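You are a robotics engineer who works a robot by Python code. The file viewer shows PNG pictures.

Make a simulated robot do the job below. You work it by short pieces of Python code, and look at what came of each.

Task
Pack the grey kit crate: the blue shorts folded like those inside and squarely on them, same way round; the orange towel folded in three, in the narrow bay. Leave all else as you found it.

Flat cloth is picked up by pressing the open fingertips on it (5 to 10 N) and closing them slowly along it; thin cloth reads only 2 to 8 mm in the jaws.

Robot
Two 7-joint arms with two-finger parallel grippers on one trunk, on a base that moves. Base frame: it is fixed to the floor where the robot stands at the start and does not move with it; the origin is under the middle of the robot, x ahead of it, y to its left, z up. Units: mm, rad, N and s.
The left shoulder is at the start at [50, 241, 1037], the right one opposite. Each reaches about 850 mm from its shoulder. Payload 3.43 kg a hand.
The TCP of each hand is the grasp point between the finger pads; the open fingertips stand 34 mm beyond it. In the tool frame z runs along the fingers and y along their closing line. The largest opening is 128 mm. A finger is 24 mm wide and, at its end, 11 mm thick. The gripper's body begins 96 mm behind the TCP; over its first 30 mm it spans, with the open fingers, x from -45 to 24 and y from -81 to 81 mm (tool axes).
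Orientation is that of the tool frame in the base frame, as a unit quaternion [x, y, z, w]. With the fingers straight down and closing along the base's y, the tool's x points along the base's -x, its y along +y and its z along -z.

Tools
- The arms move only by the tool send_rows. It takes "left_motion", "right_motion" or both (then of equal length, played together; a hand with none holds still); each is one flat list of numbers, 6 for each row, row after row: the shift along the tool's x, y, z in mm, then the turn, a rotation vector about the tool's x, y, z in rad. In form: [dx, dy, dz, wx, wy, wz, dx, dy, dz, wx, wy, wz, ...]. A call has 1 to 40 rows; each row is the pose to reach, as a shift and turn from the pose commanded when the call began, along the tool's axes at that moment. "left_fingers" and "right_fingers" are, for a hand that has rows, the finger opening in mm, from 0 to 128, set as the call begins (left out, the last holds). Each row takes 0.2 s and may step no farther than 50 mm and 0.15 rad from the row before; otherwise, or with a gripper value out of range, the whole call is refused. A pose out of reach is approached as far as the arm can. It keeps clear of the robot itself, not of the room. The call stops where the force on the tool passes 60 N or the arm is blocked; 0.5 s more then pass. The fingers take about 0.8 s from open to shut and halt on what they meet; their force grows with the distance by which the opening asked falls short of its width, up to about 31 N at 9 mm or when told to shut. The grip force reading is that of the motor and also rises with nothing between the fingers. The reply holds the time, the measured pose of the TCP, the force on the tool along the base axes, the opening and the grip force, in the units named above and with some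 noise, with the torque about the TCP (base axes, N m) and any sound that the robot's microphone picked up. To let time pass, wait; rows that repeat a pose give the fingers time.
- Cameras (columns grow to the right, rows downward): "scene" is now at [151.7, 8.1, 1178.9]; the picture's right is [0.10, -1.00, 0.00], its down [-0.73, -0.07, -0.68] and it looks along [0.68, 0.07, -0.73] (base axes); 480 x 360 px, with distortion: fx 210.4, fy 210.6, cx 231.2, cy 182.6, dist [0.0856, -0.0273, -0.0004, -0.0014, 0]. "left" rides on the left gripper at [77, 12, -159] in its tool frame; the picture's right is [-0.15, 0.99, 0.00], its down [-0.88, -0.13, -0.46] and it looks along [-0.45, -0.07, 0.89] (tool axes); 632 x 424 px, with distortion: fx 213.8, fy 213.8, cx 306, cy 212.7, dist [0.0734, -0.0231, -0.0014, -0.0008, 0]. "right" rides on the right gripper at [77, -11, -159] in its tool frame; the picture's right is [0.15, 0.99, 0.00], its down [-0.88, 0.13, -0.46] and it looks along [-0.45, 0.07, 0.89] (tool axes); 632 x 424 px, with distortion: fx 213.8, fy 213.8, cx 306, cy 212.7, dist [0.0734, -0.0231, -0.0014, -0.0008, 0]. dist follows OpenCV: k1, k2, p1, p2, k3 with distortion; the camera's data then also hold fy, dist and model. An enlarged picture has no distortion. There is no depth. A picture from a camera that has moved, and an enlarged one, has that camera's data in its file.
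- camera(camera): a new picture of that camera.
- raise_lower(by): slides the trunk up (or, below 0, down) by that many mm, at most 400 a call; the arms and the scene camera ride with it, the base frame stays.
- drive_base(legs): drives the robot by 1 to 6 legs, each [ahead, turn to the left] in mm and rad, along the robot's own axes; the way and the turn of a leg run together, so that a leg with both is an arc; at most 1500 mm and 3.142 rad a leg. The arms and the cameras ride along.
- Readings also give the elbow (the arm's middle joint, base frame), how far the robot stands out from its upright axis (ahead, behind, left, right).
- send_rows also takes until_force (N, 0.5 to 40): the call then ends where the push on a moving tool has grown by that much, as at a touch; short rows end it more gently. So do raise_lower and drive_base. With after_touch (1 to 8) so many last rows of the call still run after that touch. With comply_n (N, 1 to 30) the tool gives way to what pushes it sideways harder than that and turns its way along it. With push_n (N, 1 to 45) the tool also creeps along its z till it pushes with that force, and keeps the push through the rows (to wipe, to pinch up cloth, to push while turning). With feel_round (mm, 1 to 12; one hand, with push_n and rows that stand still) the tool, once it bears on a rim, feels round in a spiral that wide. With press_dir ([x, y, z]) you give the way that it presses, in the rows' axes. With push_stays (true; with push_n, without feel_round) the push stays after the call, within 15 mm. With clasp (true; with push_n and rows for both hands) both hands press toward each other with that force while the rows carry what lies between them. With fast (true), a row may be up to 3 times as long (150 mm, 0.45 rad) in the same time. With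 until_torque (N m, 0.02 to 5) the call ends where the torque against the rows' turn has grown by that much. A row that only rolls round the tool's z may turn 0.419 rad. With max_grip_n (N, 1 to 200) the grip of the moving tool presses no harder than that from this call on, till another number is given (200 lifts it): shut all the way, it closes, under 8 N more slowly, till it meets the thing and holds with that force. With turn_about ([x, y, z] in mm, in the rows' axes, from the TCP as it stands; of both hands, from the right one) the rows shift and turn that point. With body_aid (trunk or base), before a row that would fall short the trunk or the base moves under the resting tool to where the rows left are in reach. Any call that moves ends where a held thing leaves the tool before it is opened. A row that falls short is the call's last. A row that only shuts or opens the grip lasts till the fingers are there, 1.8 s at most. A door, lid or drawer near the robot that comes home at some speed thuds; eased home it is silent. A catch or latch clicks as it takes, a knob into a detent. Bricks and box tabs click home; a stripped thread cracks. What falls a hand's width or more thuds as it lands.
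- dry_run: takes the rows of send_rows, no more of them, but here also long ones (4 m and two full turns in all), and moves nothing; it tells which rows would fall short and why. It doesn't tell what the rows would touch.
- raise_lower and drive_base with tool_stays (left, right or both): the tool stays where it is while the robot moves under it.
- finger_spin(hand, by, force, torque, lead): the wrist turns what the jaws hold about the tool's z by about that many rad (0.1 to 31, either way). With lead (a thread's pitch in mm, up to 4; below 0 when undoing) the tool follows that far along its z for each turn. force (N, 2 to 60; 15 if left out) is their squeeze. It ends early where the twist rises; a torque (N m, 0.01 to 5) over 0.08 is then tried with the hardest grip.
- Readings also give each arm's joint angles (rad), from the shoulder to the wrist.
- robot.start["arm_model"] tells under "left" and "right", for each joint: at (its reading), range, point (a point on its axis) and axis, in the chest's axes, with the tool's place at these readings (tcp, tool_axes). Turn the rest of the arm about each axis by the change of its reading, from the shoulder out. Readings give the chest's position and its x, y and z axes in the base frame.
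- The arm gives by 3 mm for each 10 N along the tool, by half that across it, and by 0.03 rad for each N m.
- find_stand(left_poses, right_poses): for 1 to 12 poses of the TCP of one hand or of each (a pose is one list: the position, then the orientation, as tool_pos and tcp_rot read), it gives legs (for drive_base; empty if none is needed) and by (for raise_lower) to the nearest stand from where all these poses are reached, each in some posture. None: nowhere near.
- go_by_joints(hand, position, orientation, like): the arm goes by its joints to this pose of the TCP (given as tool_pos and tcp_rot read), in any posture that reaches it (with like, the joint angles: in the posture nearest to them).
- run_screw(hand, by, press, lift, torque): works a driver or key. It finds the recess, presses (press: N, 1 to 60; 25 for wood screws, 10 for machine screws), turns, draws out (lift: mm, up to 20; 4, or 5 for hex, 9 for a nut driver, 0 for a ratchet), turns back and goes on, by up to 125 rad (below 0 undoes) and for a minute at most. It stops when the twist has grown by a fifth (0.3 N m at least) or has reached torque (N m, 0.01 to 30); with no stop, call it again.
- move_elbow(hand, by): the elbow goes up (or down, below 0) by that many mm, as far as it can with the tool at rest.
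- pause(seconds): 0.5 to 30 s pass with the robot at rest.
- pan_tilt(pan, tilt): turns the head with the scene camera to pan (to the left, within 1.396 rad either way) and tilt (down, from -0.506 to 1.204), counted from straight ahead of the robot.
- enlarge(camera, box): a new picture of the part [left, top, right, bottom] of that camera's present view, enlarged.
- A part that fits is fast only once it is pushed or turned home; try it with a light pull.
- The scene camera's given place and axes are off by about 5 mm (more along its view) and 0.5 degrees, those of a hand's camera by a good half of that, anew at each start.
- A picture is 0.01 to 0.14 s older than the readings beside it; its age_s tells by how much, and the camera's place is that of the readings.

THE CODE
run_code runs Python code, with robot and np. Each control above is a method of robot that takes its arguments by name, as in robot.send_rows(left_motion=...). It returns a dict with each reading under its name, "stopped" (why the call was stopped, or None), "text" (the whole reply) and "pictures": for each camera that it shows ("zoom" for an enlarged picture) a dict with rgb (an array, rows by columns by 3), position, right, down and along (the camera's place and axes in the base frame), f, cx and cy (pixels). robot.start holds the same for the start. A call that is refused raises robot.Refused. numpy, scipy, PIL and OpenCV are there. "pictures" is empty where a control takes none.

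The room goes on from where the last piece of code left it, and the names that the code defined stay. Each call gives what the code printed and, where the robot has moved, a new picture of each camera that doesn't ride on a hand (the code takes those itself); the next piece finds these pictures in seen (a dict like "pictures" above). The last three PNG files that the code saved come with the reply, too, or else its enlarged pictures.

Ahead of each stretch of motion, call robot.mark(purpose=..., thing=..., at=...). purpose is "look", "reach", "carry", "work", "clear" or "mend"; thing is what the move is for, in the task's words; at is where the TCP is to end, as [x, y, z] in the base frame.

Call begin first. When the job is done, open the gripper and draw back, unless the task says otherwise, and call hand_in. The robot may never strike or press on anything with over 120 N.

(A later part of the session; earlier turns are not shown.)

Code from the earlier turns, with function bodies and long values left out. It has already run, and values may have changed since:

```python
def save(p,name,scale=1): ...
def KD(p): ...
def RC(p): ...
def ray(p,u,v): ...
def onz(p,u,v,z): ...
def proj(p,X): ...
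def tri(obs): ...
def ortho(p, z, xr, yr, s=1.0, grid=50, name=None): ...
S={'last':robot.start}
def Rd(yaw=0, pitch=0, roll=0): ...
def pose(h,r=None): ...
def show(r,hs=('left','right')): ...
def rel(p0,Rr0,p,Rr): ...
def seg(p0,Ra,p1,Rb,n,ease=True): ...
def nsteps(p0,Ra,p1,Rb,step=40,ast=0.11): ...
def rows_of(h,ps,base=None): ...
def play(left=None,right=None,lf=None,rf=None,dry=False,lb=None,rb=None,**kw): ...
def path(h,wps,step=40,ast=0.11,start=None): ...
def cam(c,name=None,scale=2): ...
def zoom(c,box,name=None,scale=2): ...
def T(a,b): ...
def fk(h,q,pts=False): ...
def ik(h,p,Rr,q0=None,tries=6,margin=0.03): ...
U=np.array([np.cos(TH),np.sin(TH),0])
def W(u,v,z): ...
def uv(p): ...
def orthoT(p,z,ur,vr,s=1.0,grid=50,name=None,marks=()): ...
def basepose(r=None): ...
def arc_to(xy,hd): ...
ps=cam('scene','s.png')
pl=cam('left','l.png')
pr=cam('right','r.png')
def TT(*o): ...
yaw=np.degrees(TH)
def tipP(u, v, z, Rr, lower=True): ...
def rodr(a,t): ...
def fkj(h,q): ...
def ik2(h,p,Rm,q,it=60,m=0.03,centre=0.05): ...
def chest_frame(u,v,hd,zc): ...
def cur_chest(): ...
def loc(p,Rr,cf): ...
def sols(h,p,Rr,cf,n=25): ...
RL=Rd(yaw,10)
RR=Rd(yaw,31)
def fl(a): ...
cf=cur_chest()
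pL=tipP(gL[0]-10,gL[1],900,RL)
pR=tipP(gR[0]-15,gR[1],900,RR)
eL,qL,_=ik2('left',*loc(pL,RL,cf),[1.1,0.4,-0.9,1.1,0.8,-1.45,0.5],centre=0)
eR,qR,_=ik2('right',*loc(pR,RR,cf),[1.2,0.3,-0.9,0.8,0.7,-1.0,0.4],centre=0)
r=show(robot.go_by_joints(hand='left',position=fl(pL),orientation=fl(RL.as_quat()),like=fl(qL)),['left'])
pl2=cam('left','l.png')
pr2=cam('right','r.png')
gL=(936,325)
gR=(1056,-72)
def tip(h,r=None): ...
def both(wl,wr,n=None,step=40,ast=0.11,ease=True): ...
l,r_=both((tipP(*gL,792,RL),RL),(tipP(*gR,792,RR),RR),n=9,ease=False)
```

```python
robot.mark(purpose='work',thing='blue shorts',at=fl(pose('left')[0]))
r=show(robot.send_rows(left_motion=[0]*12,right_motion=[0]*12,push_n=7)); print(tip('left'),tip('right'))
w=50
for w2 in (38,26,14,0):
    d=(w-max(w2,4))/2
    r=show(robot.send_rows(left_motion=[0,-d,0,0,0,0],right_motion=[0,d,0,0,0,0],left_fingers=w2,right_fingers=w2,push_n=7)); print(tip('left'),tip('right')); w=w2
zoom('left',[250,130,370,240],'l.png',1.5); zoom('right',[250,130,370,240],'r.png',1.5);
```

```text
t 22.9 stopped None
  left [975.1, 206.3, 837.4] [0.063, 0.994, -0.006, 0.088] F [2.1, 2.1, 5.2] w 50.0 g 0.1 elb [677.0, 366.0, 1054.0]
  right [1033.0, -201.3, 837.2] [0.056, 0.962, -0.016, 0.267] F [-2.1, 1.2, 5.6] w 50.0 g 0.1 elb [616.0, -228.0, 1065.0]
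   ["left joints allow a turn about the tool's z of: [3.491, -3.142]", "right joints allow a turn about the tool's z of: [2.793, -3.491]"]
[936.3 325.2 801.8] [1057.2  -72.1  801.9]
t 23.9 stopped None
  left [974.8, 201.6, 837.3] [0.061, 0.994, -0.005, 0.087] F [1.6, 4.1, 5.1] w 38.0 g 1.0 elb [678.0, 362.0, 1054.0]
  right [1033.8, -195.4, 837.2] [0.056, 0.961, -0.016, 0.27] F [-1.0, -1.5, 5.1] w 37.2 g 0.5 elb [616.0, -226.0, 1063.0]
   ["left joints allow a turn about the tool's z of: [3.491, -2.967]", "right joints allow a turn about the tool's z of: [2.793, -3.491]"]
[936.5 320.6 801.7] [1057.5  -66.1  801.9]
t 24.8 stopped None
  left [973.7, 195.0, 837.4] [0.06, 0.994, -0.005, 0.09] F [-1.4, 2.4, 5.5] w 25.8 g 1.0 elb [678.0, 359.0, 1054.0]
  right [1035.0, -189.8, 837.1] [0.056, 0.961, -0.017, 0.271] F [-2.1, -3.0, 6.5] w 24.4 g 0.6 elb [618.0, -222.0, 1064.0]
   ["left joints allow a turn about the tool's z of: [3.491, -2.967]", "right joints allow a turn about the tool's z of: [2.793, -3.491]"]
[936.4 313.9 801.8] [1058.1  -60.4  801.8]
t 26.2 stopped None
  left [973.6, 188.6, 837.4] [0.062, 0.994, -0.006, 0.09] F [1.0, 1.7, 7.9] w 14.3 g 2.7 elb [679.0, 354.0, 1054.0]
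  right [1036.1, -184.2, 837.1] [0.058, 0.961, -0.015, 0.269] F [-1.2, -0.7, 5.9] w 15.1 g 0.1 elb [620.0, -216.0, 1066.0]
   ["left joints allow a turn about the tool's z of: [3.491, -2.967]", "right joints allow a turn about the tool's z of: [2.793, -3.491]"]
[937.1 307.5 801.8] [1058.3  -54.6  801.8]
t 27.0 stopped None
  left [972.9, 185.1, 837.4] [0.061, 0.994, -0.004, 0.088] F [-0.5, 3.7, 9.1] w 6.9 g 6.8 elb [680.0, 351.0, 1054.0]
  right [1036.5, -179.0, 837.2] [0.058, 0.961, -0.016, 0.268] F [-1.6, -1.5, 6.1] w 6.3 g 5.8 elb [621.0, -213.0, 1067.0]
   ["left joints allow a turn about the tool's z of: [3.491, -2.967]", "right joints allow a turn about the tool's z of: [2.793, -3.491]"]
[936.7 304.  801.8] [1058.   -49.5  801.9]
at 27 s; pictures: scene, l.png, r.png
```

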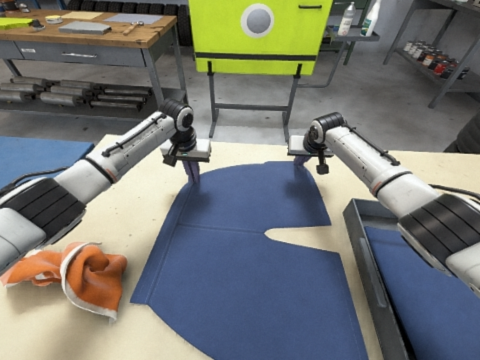

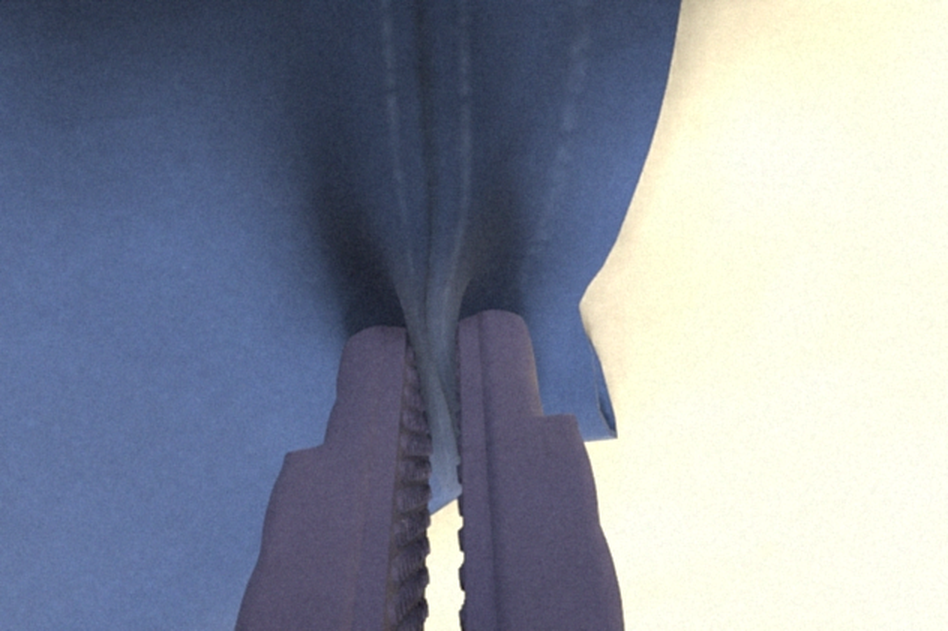

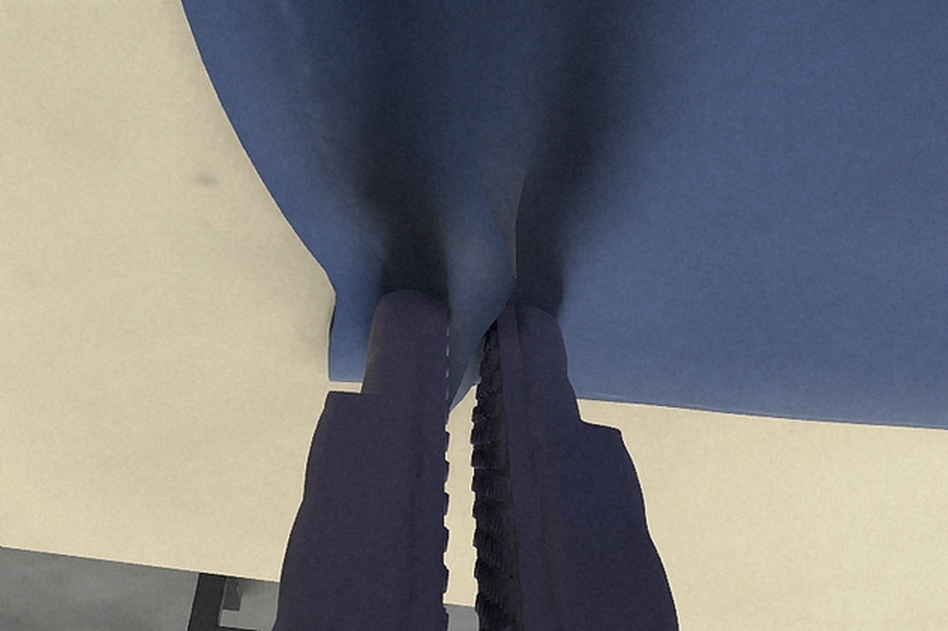

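```python
for D in (200,240,280):
    cf=chest_frame(305-D,130,0,1187)
    for pit in (35,45,55):
        out=[]
        for h,(u,v) in (('left',(594,304)),('right',(476,-50))):
            Rr=Rd(yaw,pit); e,q,el=ik2(h,*loc(tipP(u,v,815,Rr),Rr,cf),S['last'][h+'_joint angles'],it=120)
            out.append((round(e),q,el))
        print(D,pit,*out)
```

```text
200 35 (0, array([ 0.65,  0.74, -1.03,  2.12,  0.39, -1.48,  1.11]), array([ 203.78,  436.52, -186.36])) (0, array([ 0.38,  0.85, -1.05,  2.48,  0.17, -1.62,  1.24]), array([ 140.46, -463.43, -197.31]))
200 45 (0, array([ 0.5 ,  0.76, -1.04,  2.18,  0.1 , -1.39,  1.17]), array([ 173.55,  441.93, -202.41])) (5, array([ 0.13,  0.82, -1.01,  2.48, -0.22, -1.51,  1.21]), array([  89.54, -456.45, -220.47]))
200 55 (0, array([ 0.36,  0.77, -1.05,  2.2 , -0.21, -1.29,  1.25]), array([ 142.31,  443.72, -216.78])) (0, array([ 0.06,  0.88, -1.13,  2.46, -0.54, -1.4 ,  1.35]), array([  70.27, -468.08, -211.23]))
240 35 (0, array([ 0.71,  0.68, -1.01,  1.97,  0.43, -1.43,  1.04]), array([ 221.23,  423.52, -184.31])) (0, array([ 0.47,  0.82, -1.02,  2.37,  0.26, -1.57,  1.19]), array([ 160.11, -457.02, -194.42]))
240 45 (0, array([ 0.58,  0.71, -1.02,  2.06,  0.16, -1.34,  1.12]), array([ 192.77,  430.78, -200.51])) (0, array([ 0.31,  0.84, -1.05,  2.41, -0.07, -1.47,  1.24]), array([ 125.98, -460.78, -206.19]))
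240 55 (0, array([ 0.44,  0.72, -1.02,  2.08, -0.14, -1.23,  1.21]), array([ 162.87,  433.28, -216.55])) (0, array([ 0.16,  0.85, -1.08,  2.39, -0.41, -1.36,  1.32]), array([  93.62, -462.51, -213.6 ]))
280 35 (0, array([ 0.77,  0.62, -1.  ,  1.82,  0.46, -1.38,  0.97]), array([ 239.18,  408.16, -181.3 ])) (0, array([ 0.54,  0.78, -1.  ,  2.25,  0.33, -1.52,  1.14]), array([ 178.71, -448.21, -192.57]))
280 45 (0, array([ 0.64,  0.66, -1.  ,  1.91,  0.22, -1.28,  1.06]), array([ 211.8 ,  417.23, -198.41])) (0, array([ 0.4 ,  0.81, -1.02,  2.3 ,  0.03, -1.43,  1.19]), array([ 147.22, -453.33, -205.07]))
280 55 (0, array([ 0.51,  0.67, -1.  ,  1.95, -0.07, -1.17,  1.16]), array([ 183.32,  420.83, -215.62])) (0, array([ 0.25,  0.82, -1.05,  2.3 , -0.3 , -1.31,  1.28]), array([ 116.09, -455.45, -215.02]))
at 27 s; pictures: none, as the robot has not moved
```

```python
UC=770
def midP(u,v,z,Rr,d=28):
    return W(u,v,z)-d*Rr.as_matrix()[:,2]
def mid(h,r=None,d=28):
    p,Rr=pose(h,r); return uv(p+d*Rr.as_matrix()[:,2])
print(mid('left'),mid('right'))
def arcpath(m0,r1,a1,p0,p1,n,v1=None):
    r0=np.hypot(m0[0]-UC,m0[2]-810); a0=np.degrees(np.arctan2(m0[2]-810,m0[0]-UC)); out=[]
    for i in range(1,n+1):
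        t=i/n; t=0.5*t+0.5*(3*t*t-2*t**3)
        r=r0+(r1-r0)*np.sqrt(t) if r1<r0 else r0+(r1-r0)*t**2
        a=np.radians(a0+(a1-a0)*t); Rr=Rd(yaw,p0+(p1-p0)*t)
        out.append((midP(UC+r*np.cos(a),m0[1]+((v1-m0[1])*t if v1 is not None else 0),810+r*np.sin(a),Rr),Rr))
    return out
l=arcpath(mid('left'),158,42,10,28,11); r_=arcpath(mid('right'),248,55,31,38,11)
play(l,r_,dry=True)
robot.mark(purpose='work',thing='blue shorts',at=fl(l[-1][0]))
play(l,r_); print(mid('left'),mid('right'))
cam('scene','s.png');cam('left','l.png',1.5); cam('right','r.png',1.5);
```

```text
[947.5 304.  809.8] [1065.2  -49.5  813.2]
every row is in reach
t 29.7 stopped None
  left [905.4, 193.3, 935.7] [0.063, 0.969, -0.019, 0.24] F [-0.4, -0.4, -1.8] w 6.7 g 6.5 elb [643.0, 443.0, 1034.0]
  right [882.8, -161.2, 1031.0] [0.057, 0.944, -0.019, 0.323] F [-1.6, -1.7, -0.1] w 5.7 g 4.3 elb [563.0, -331.0, 1060.0]
   ["left joints allow a turn about the tool's z of: [4.189, -2.967]", "right joints allow a turn about the tool's z of: [2.967, -4.189]"]
[887.6 303.5 910.9] [ 913.1  -50.8 1008.9]
at 30 s; pictures: scene, s.png, l.png, r.png
```

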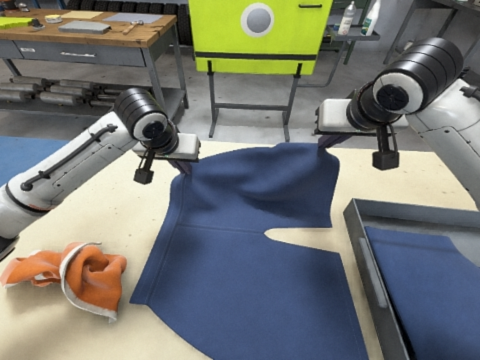

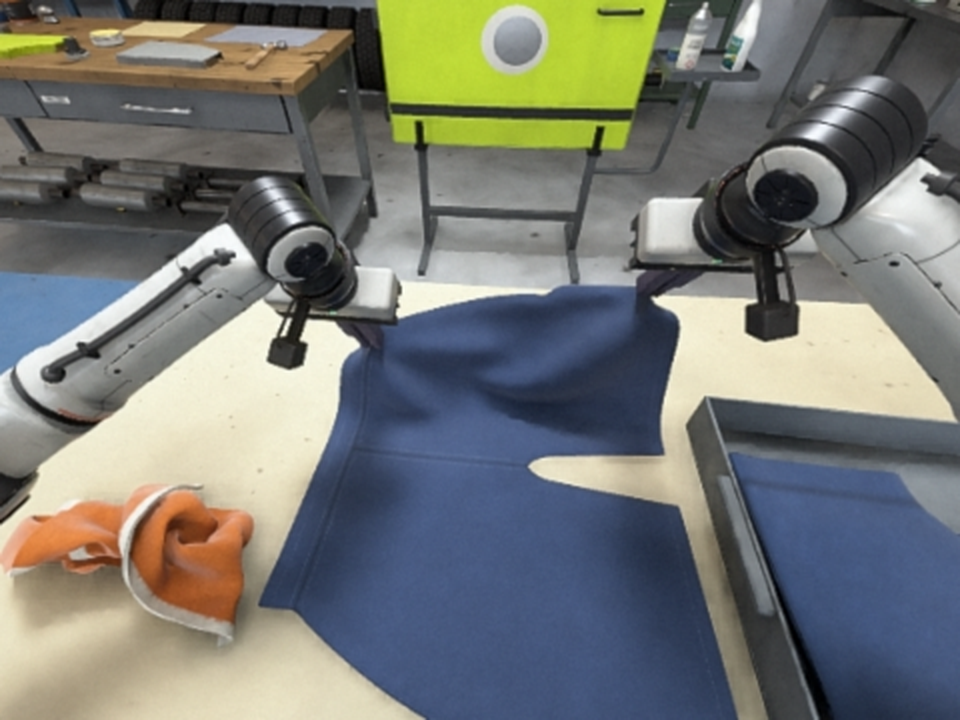

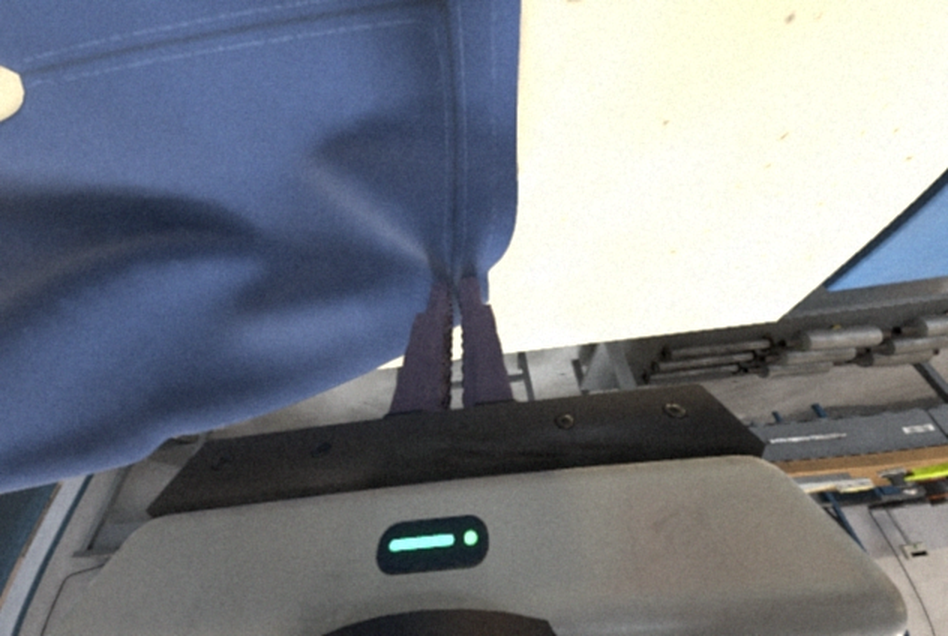

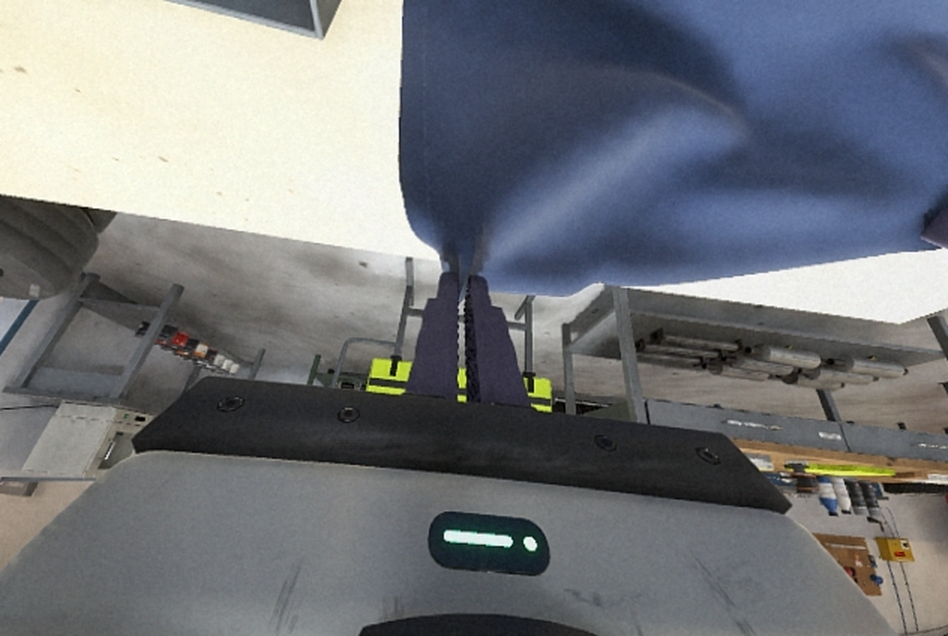

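```python
for D in (320,360):
    cf=chest_frame(305-D,130,0,1187)
    for (pa,pb) in ((70,80),(80,95)):
        out=[]
        for h,(u,v),pit in (('left',(594,304),pa),('right',(476,-50),pb)):
            Rr=Rd(yaw,pit); e,q,el=ik2(h,*loc(midP(u,v,828,Rr),Rr,cf),S['last'][h+'_joint angles'],it=120)
            out.append((round(e),q,el))
        print(D,pa,*out)
robot.mark(purpose='work',thing='blue shorts',at=fl(pose('left')[0]-235*U))
show(robot.drive_base(legs=[[-235,0]])); print(mid('left'),mid('right'),basepose())
cam('scene','s.png');cam('left','l.png',1.5); cam('right','r.png',1.5);
```

```text
320 70 (0, array([ 0.38,  0.58, -0.94,  1.77, -0.5 , -0.92,  1.33]), array([ 161.28,  397.44, -244.42])) (0, array([ 0.04,  0.69, -0.98,  1.99, -1.06, -1.01,  1.65]), array([  71.19, -426.43, -248.49]))
320 80 (0, array([ 0.27,  0.52, -0.88,  1.67, -0.89, -0.8 ,  1.56]), array([ 137.3 ,  381.48, -263.13])) (0, array([ 0.  ,  0.6 , -0.98,  1.73, -1.56, -1.03,  2.02]), array([  61.78, -401.92, -265.58]))
360 70 (0, array([ 0.46,  0.52, -0.92,  1.63, -0.46, -0.84,  1.29]), array([ 184.06,  380.62, -243.17])) (0, array([ 0.11,  0.64, -0.93,  1.9 , -0.99, -0.93,  1.61]), array([  90.38, -413.41, -255.37]))
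360 80 (0, array([ 0.35,  0.45, -0.85,  1.54, -0.87, -0.72,  1.54]), array([ 160.07,  362.53, -264.02])) (0, array([ 0.07,  0.54, -0.93,  1.65, -1.54, -0.94,  2.03]), array([  80.03, -387.55, -272.37]))
t 32.3 stopped None
  left [671.7, 222.4, 936.3] [0.063, 0.968, -0.019, 0.242] F [1.3, 2.0, 0.8] w 6.7 g 6.5 elb [409.0, 472.0, 1034.0]
  right [649.3, -131.5, 1031.7] [0.057, 0.944, -0.019, 0.323] F [-1.9, -0.9, -0.5] w 5.7 g 3.9 elb [331.0, -301.0, 1060.0]
[652.2 303.5 911.6] [ 677.7  -50.2 1009.6] [ 91.4  123.6   -0.13]
at 33 s; pictures: scene, s.png, l.png, r.png
```

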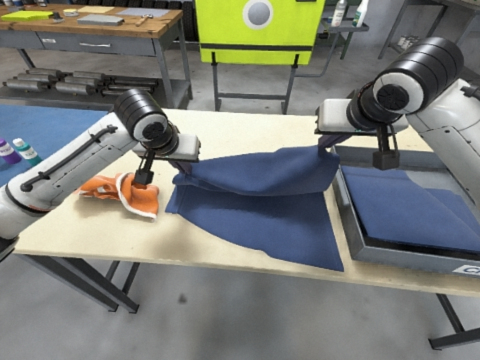

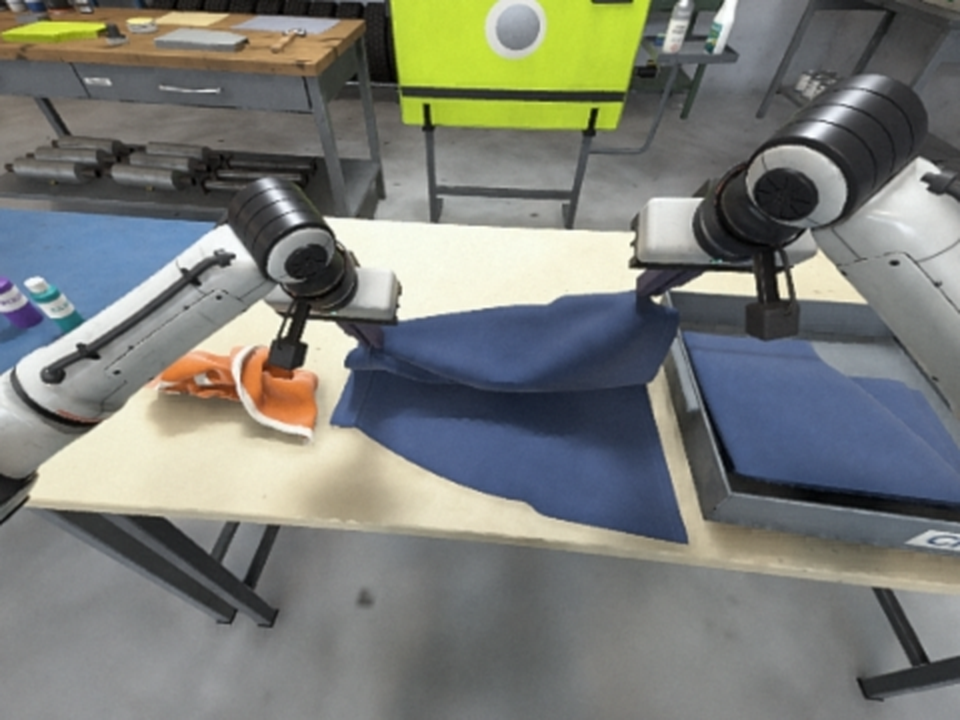

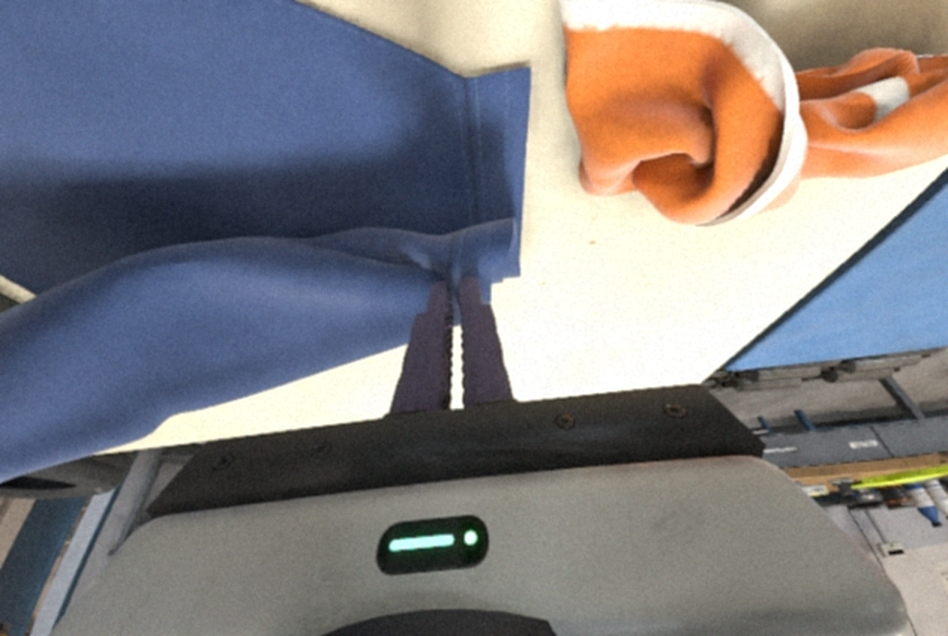

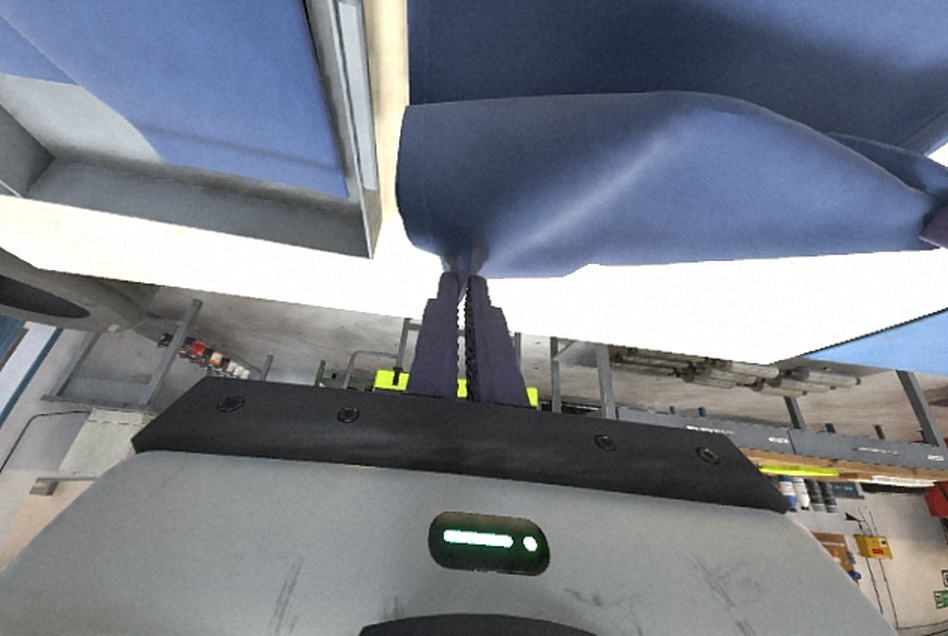

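```python
robot.mark(purpose='work',thing='blue shorts',at=fl(midP(645,304,926,Rd(yaw,88))))
show(robot.drive_base(legs=[[-100,0]],tool_stays='both')); print(mid('left'),mid('right'),basepose())
def midseg(h,m1,R1,n,ease=True,d=28,m0=None,R0_=None):
    m0=mid(h,d=d) if m0 is None else np.array(m0,float); Ra=pose(h)[1] if R0_ is None else R0_
    return [(midP(*p,Rr,d),Rr) for p,Rr in seg(m0,Ra,np.array(m1,float),R1,n,ease)]
l=midseg('left',(645,304,926),Rd(yaw,88),11); r_=midseg('right',(610,-50,1005),Rd(yaw,105),11)
rr=play(l,r_,dry=True)
if 'every row' in rr['text']:
    play(l,r_); print(mid('left'),mid('right'))
cam('scene','s.png');cam('left','l.png',1.5); cam('right','r.png',1.5);
```

```text
t 35.8 stopped None
  left [671.7, 222.3, 935.7] [0.063, 0.968, -0.019, 0.241] F [-0.5, 2.1, -0.4] w 6.7 g 6.6 elb [345.0, 429.0, 1061.0]
  right [649.8, -131.5, 1031.4] [0.058, 0.945, -0.019, 0.323] F [-1.8, -1.5, 1.0] w 5.7 g 3.9 elb [270.0, -248.0, 1088.0]
[652.2 303.4 911. ] [ 678.2  -50.1 1009.3] [ -9.9  131.7   -0.12]
every row is in reach
t 38.8 stopped None
  left [650.0, 225.2, 926.2] [0.044, 0.717, -0.043, 0.695] F [-0.7, 2.4, 1.6] w 6.7 g 6.3 elb [219.9, 482.0, 943.0]
  right [572.1, -121.7, 997.7] [0.036, 0.607, -0.047, 0.793] F [-2.4, -3.1, -0.5] w 5.7 g 4.0 elb [103.0, -272.0, 938.0]
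   ["left joints allow a turn about the tool's z of: [5.411, -2.443]", "right joints allow a turn about the tool's z of: [1.396, -5.061]"]
[645.2 303.8 925.3] [ 609.8  -49.9 1005. ]
at 39 s; pictures: scene, s.png, l.png, r.png
```

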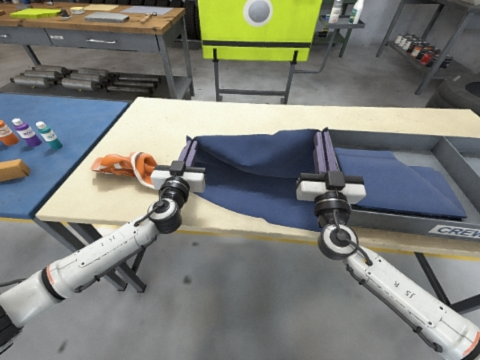

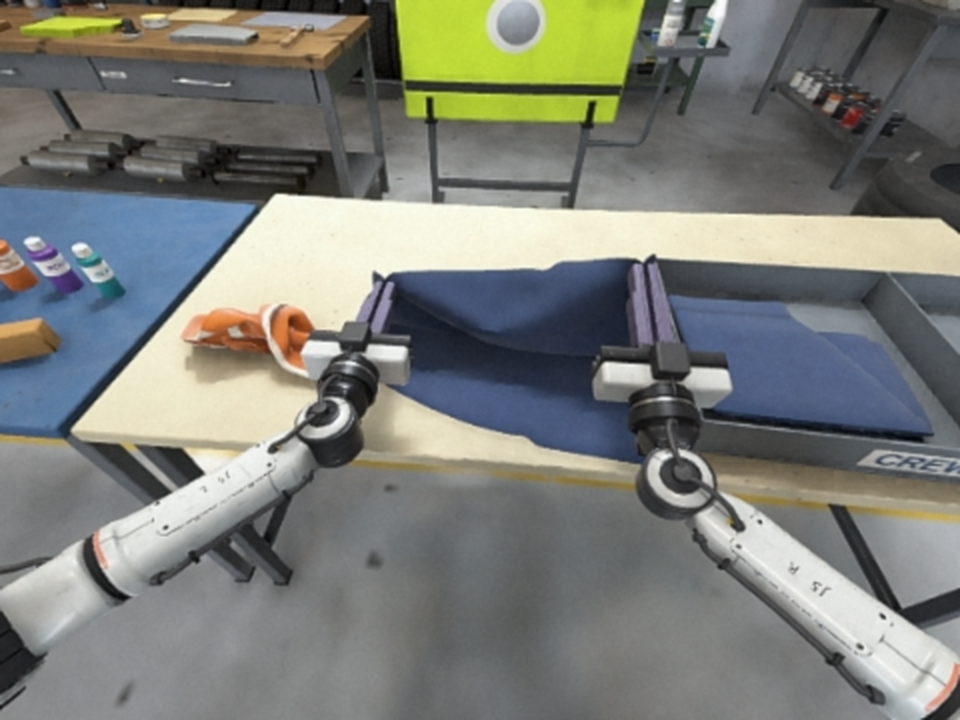

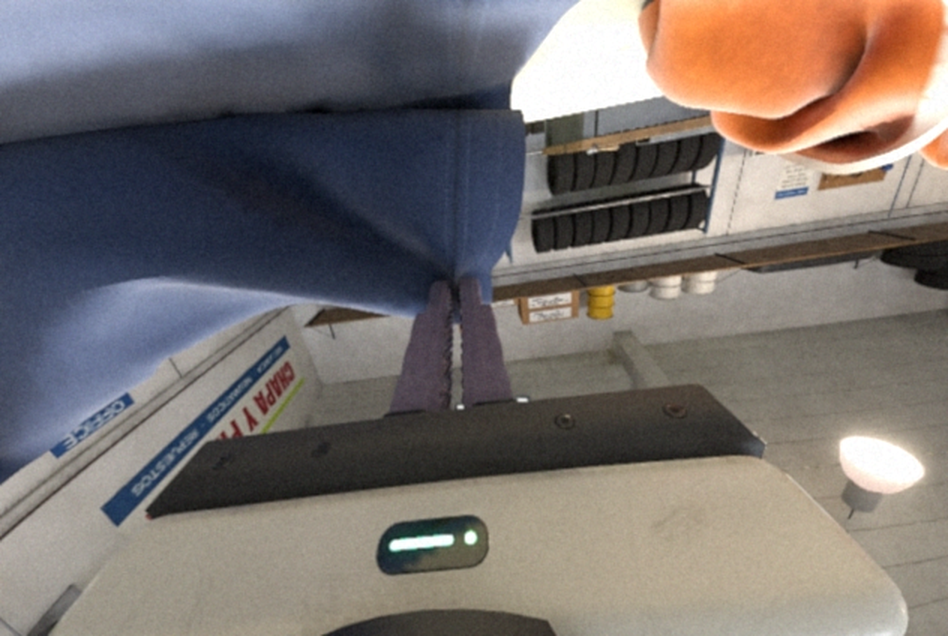

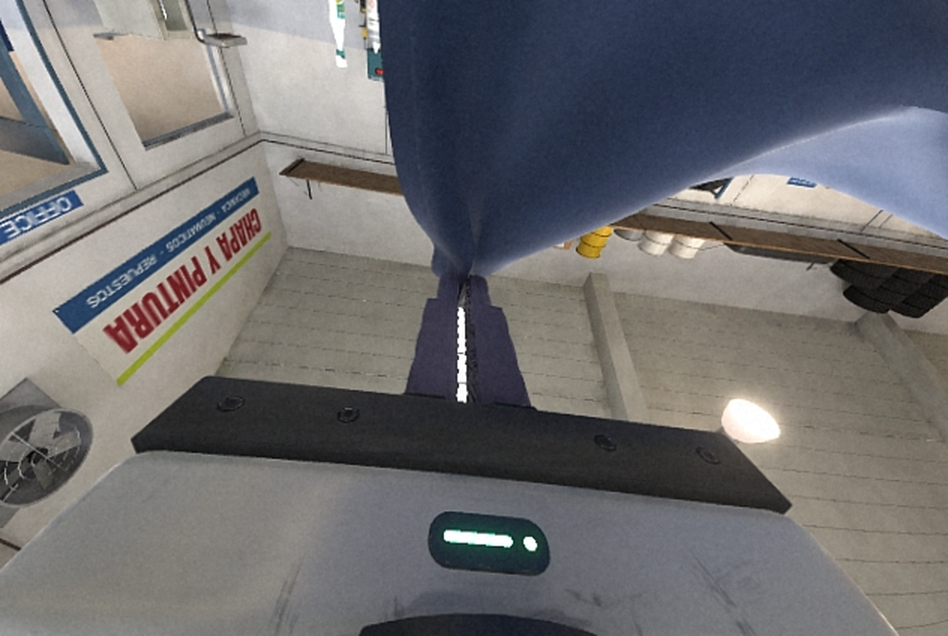

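```python
a=cam('scene');b=cam('left');c=cam('right')
print(TT((a,548,268,2),(b,170,358,1.5)),TT((a,548,268,2),(c,795,150,1.5)),TT((a,548,268,2),(c,815,178,1.5)))
zoom('scene',[175,115,345,242],'z1.png',2.5)
zoom('left',[0,40,360,340],'z2.png',2);zoom('right',[240,0,632,260],'z3.png',2);
```

```text
(array([682.2,  63.1, 960.7]), [2.8, 2.8]) (array([654.1,  85. , 938.2]), [39.3, 39.3]) (array([637.4,  87.6, 947. ]), [41.1, 41.1])
at 39 s; pictures: z1.png, z2.png, z3.png
```

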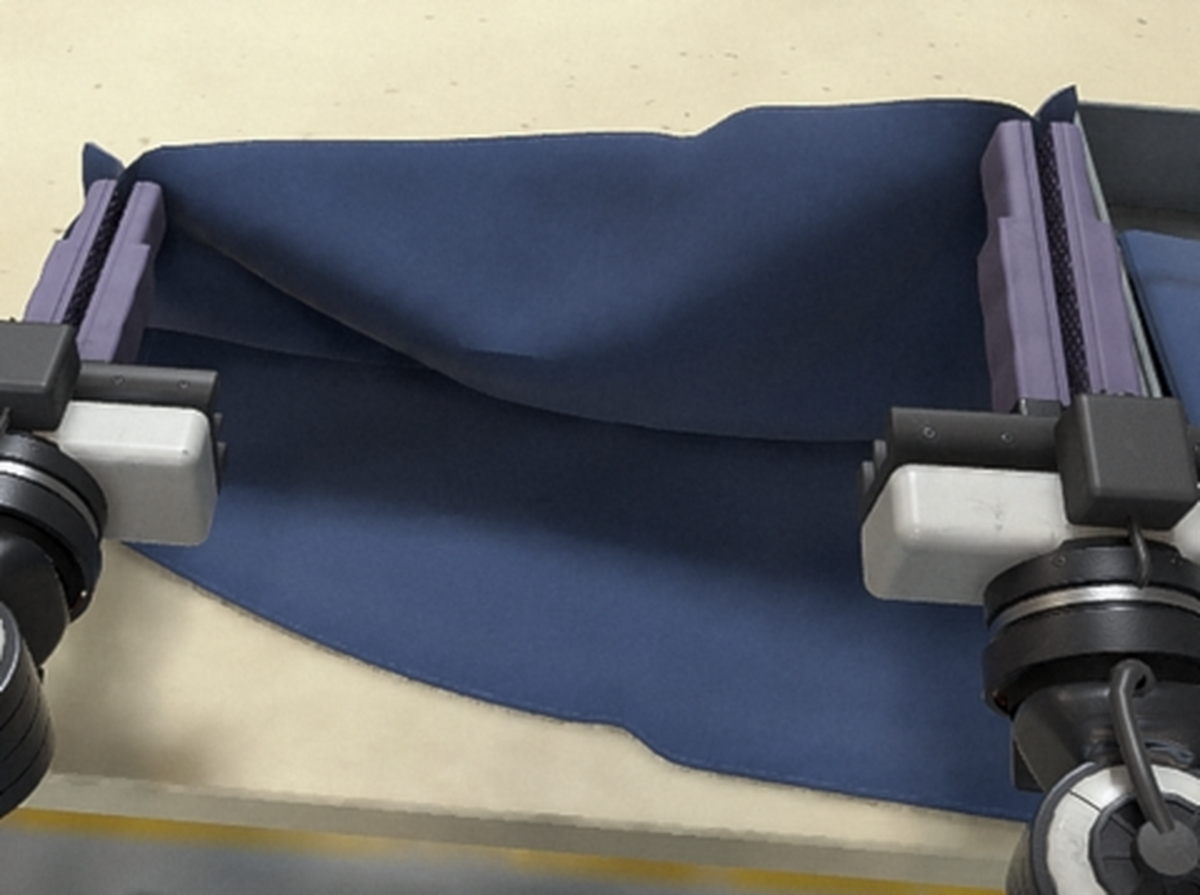

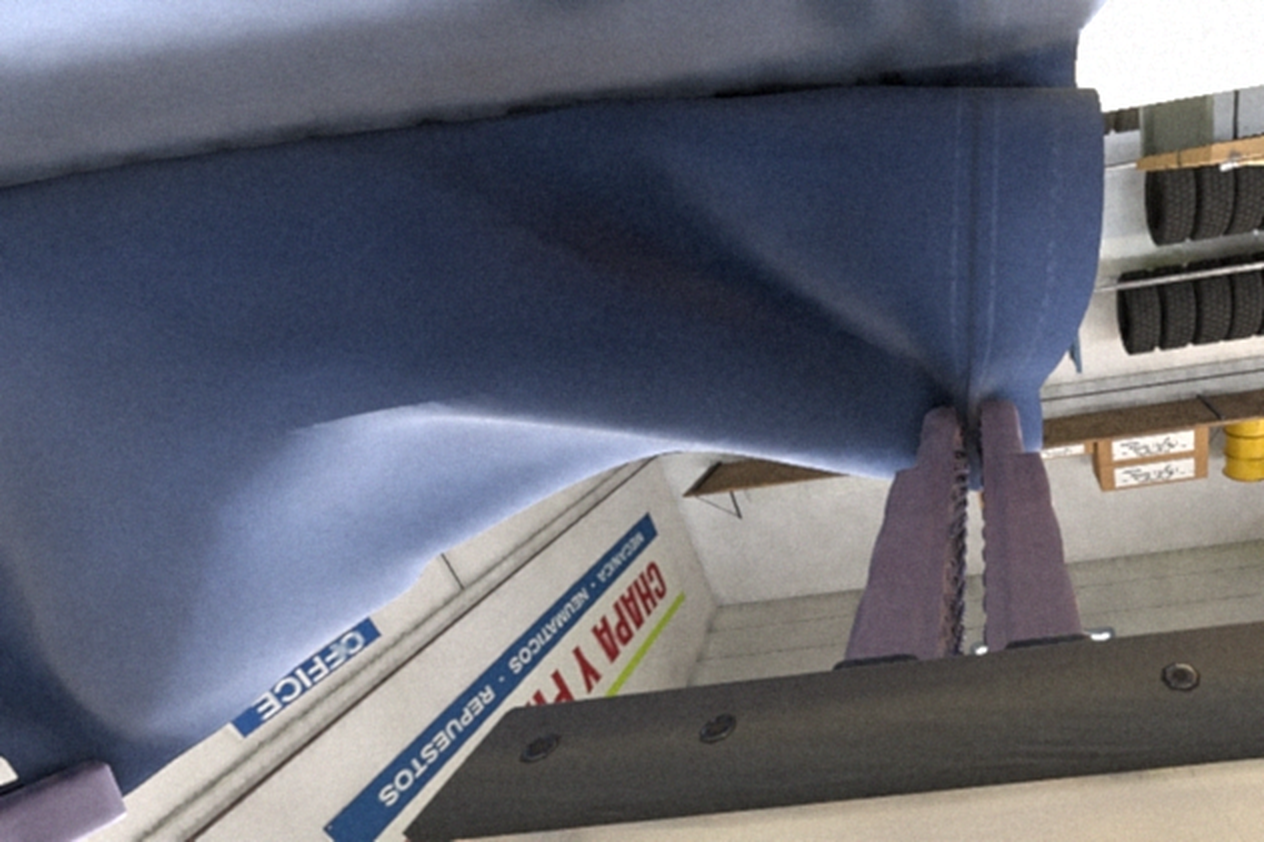

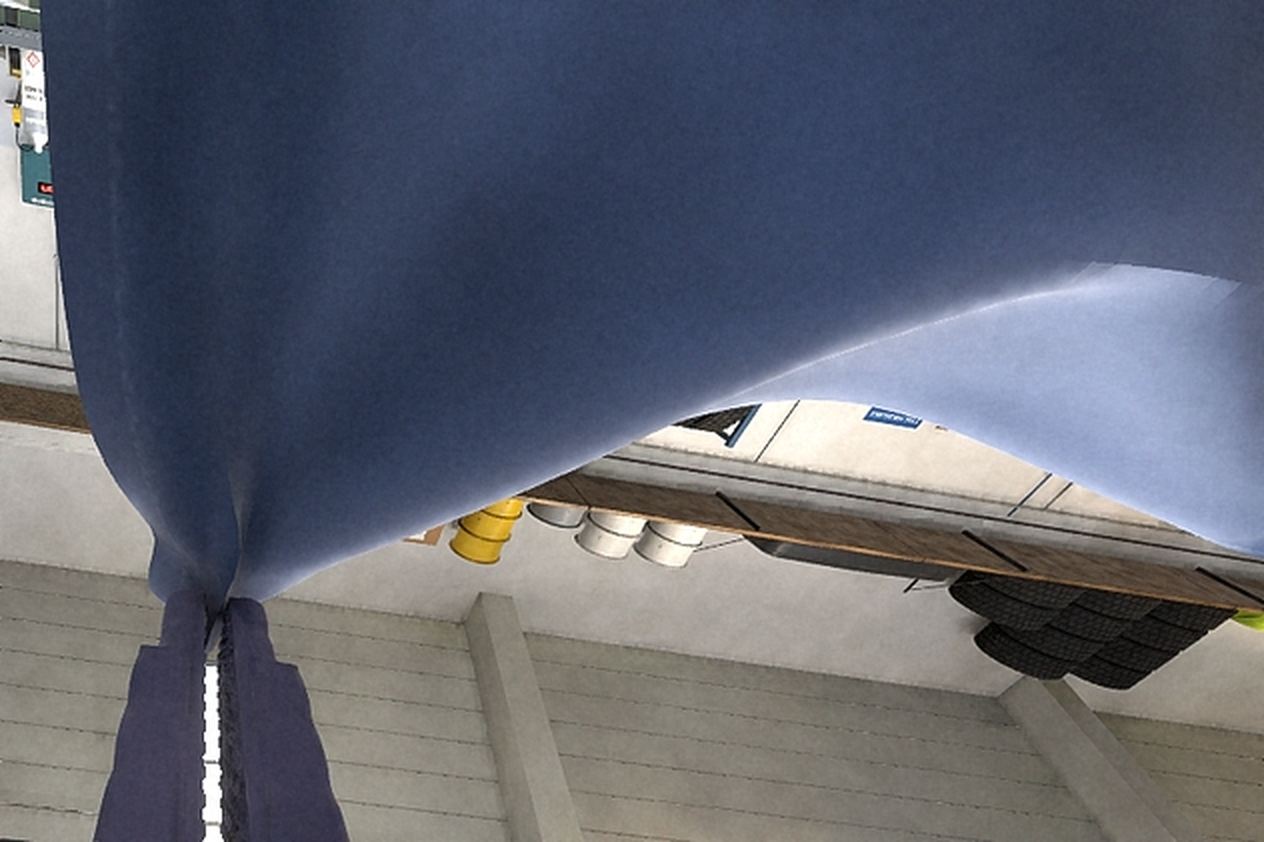

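```python
l=midseg('left',(622,309,905),Rd(yaw,86),7); r_=midseg('right',(535,-57,960),Rd(yaw,122),7)
rr=play(l,r_,dry=True)
if 'every row' in rr['text']:
    robot.mark(purpose='work',thing='blue shorts',at=fl(l[-1][0]))
    play(l,r_); print(mid('left'),mid('right'),np.linalg.norm(mid('left')-mid('right')))
zoom('scene',[170,115,360,257],'z1.png',2.5);cam('left','l.png',1.5); cam('right','r.png',1.5);
```

```text
every row is in reach
t 41.2 stopped None
  left [627.1, 233.6, 908.0] [0.047, 0.731, -0.042, 0.679] F [-0.4, 2.2, 1.2] w 6.7 g 6.4 elb [203.0, 495.0, 941.0]
  right [499.8, -118.8, 945.3] [0.031, 0.485, -0.056, 0.872] F [-2.4, -3.7, -1.3] w 5.7 g 4.1 elb [75.0, -263.0, 924.0]
   ["left joints allow a turn about the tool's z of: [5.411, -2.443]", "right joints allow a turn about the tool's z of: [0.698, -5.76]"]
[621.3 309.3 905.9] [534.4 -56.2 960.1] 379.5780552139441
at 42 s; pictures: scene, z1.png, l.png, r.png
```

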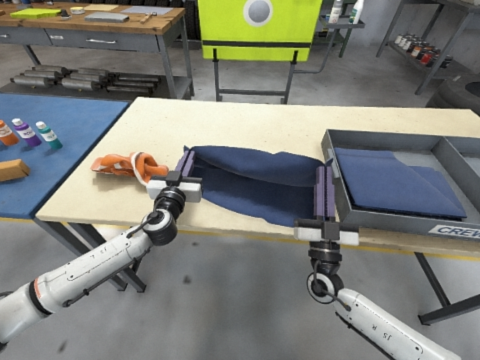

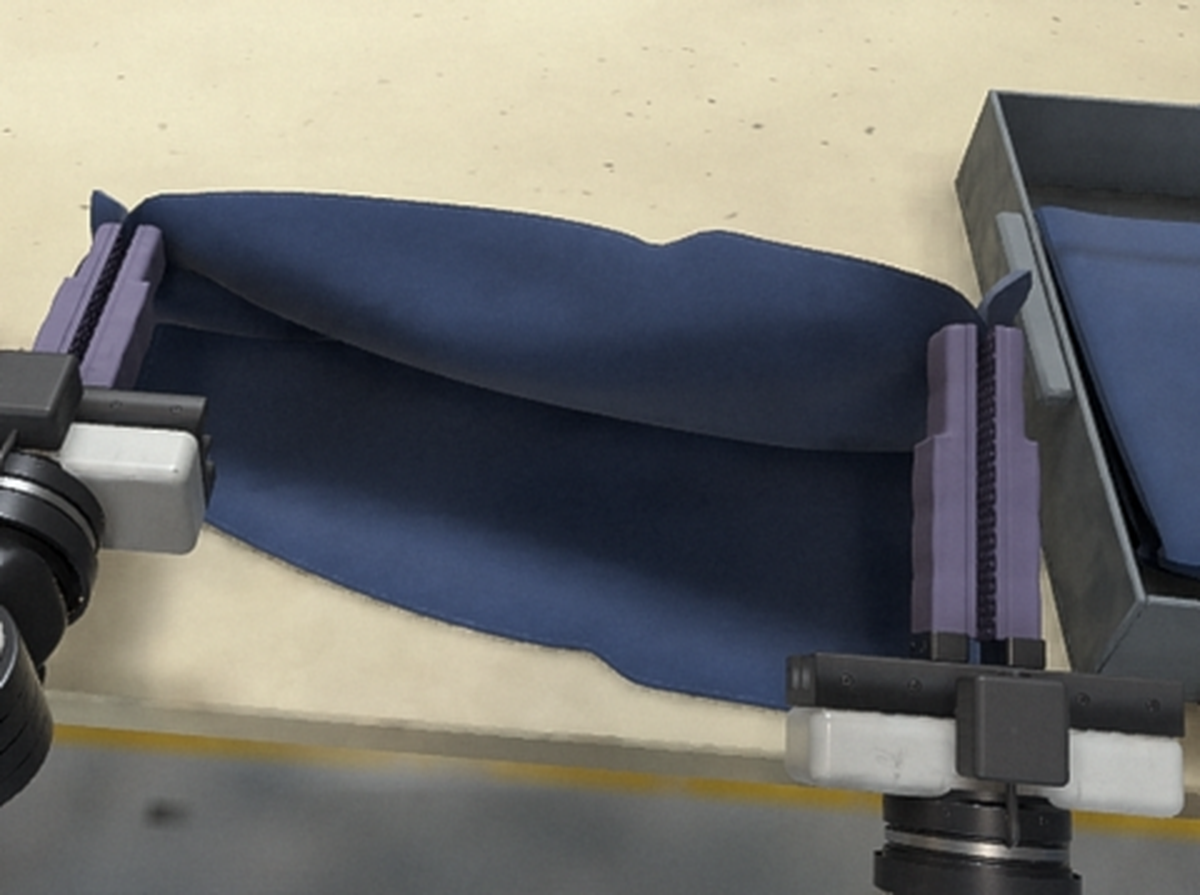

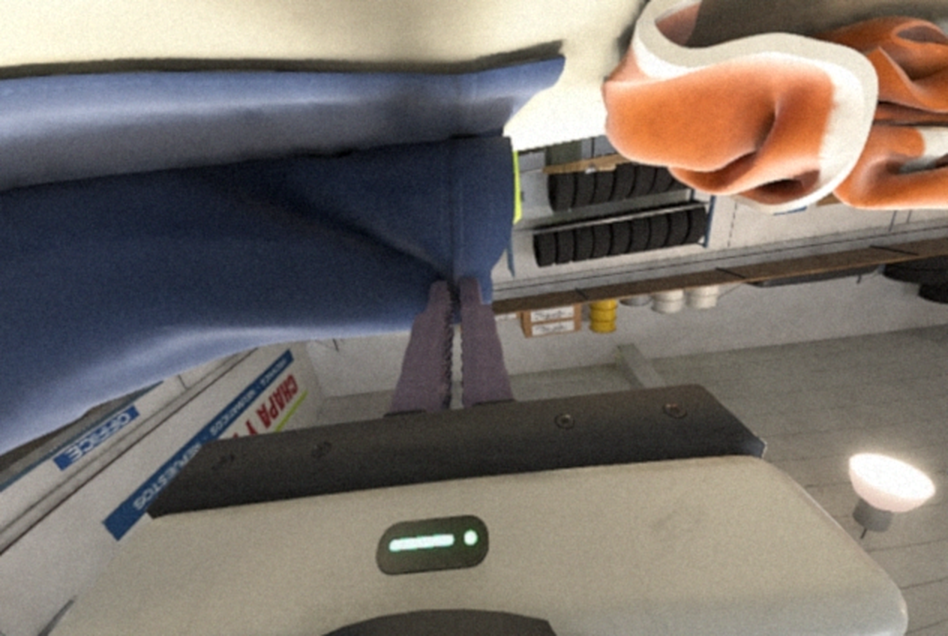

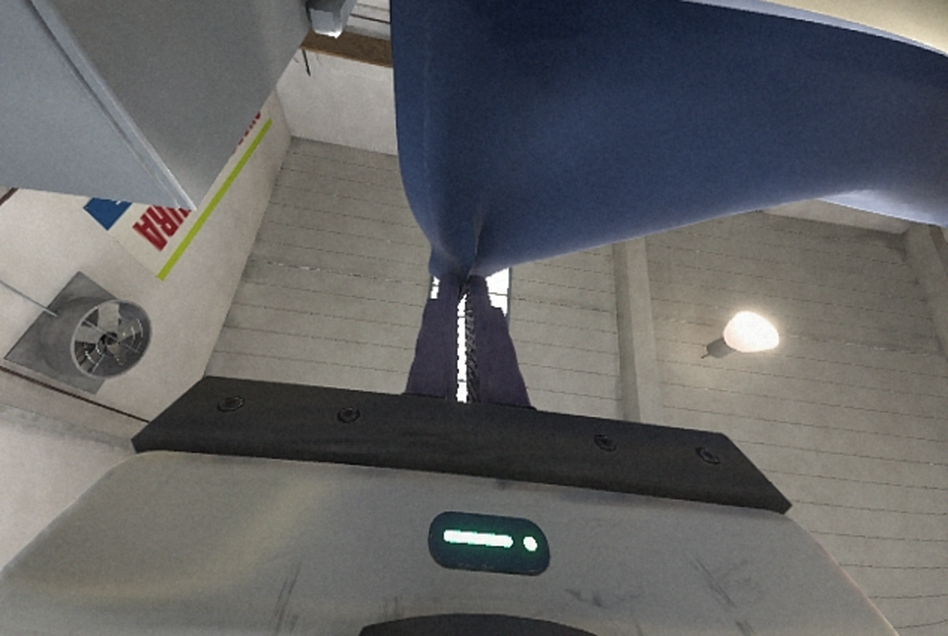

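```python
l=midseg('left',(598,312,858),Rd(yaw,81),7); r_=midseg('right',(480,-58,878),Rd(yaw,122),7)
rr=play(l,r_,dry=True)
if 'every row' in rr['text']:
    robot.mark(purpose='work',thing='blue shorts',at=fl(l[-1][0]))
    play(l,r_); print(mid('left'),mid('right'),np.linalg.norm(mid('left')-mid('right')))
zoom('scene',[165,125,355,267],'z1.png',2.5);cam('left','l.png',1.5); cam('right','r.png',1.5);
```

```text
every row is in reach
t 43.6 stopped None
  left [604.5, 238.4, 861.9] [0.044, 0.757, -0.042, 0.65] F [-0.1, 0.8, 1.6] w 6.7 g 6.2 elb [186.0, 500.0, 934.0]
  right [445.7, -114.0, 863.4] [0.031, 0.485, -0.056, 0.872] F [-1.4, -4.2, -0.2] w 5.7 g 4.2 elb [54.0, -244.0, 909.0]
   ["left joints allow a turn about the tool's z of: [5.411, -2.443]", "right joints allow a turn about the tool's z of: [0.524, -5.76]"]
[598.1 311.3 857.7] [480.2 -58.1 878.2] 388.30016739630696
at 44 s; pictures: scene, z1.png, l.png, r.png
```

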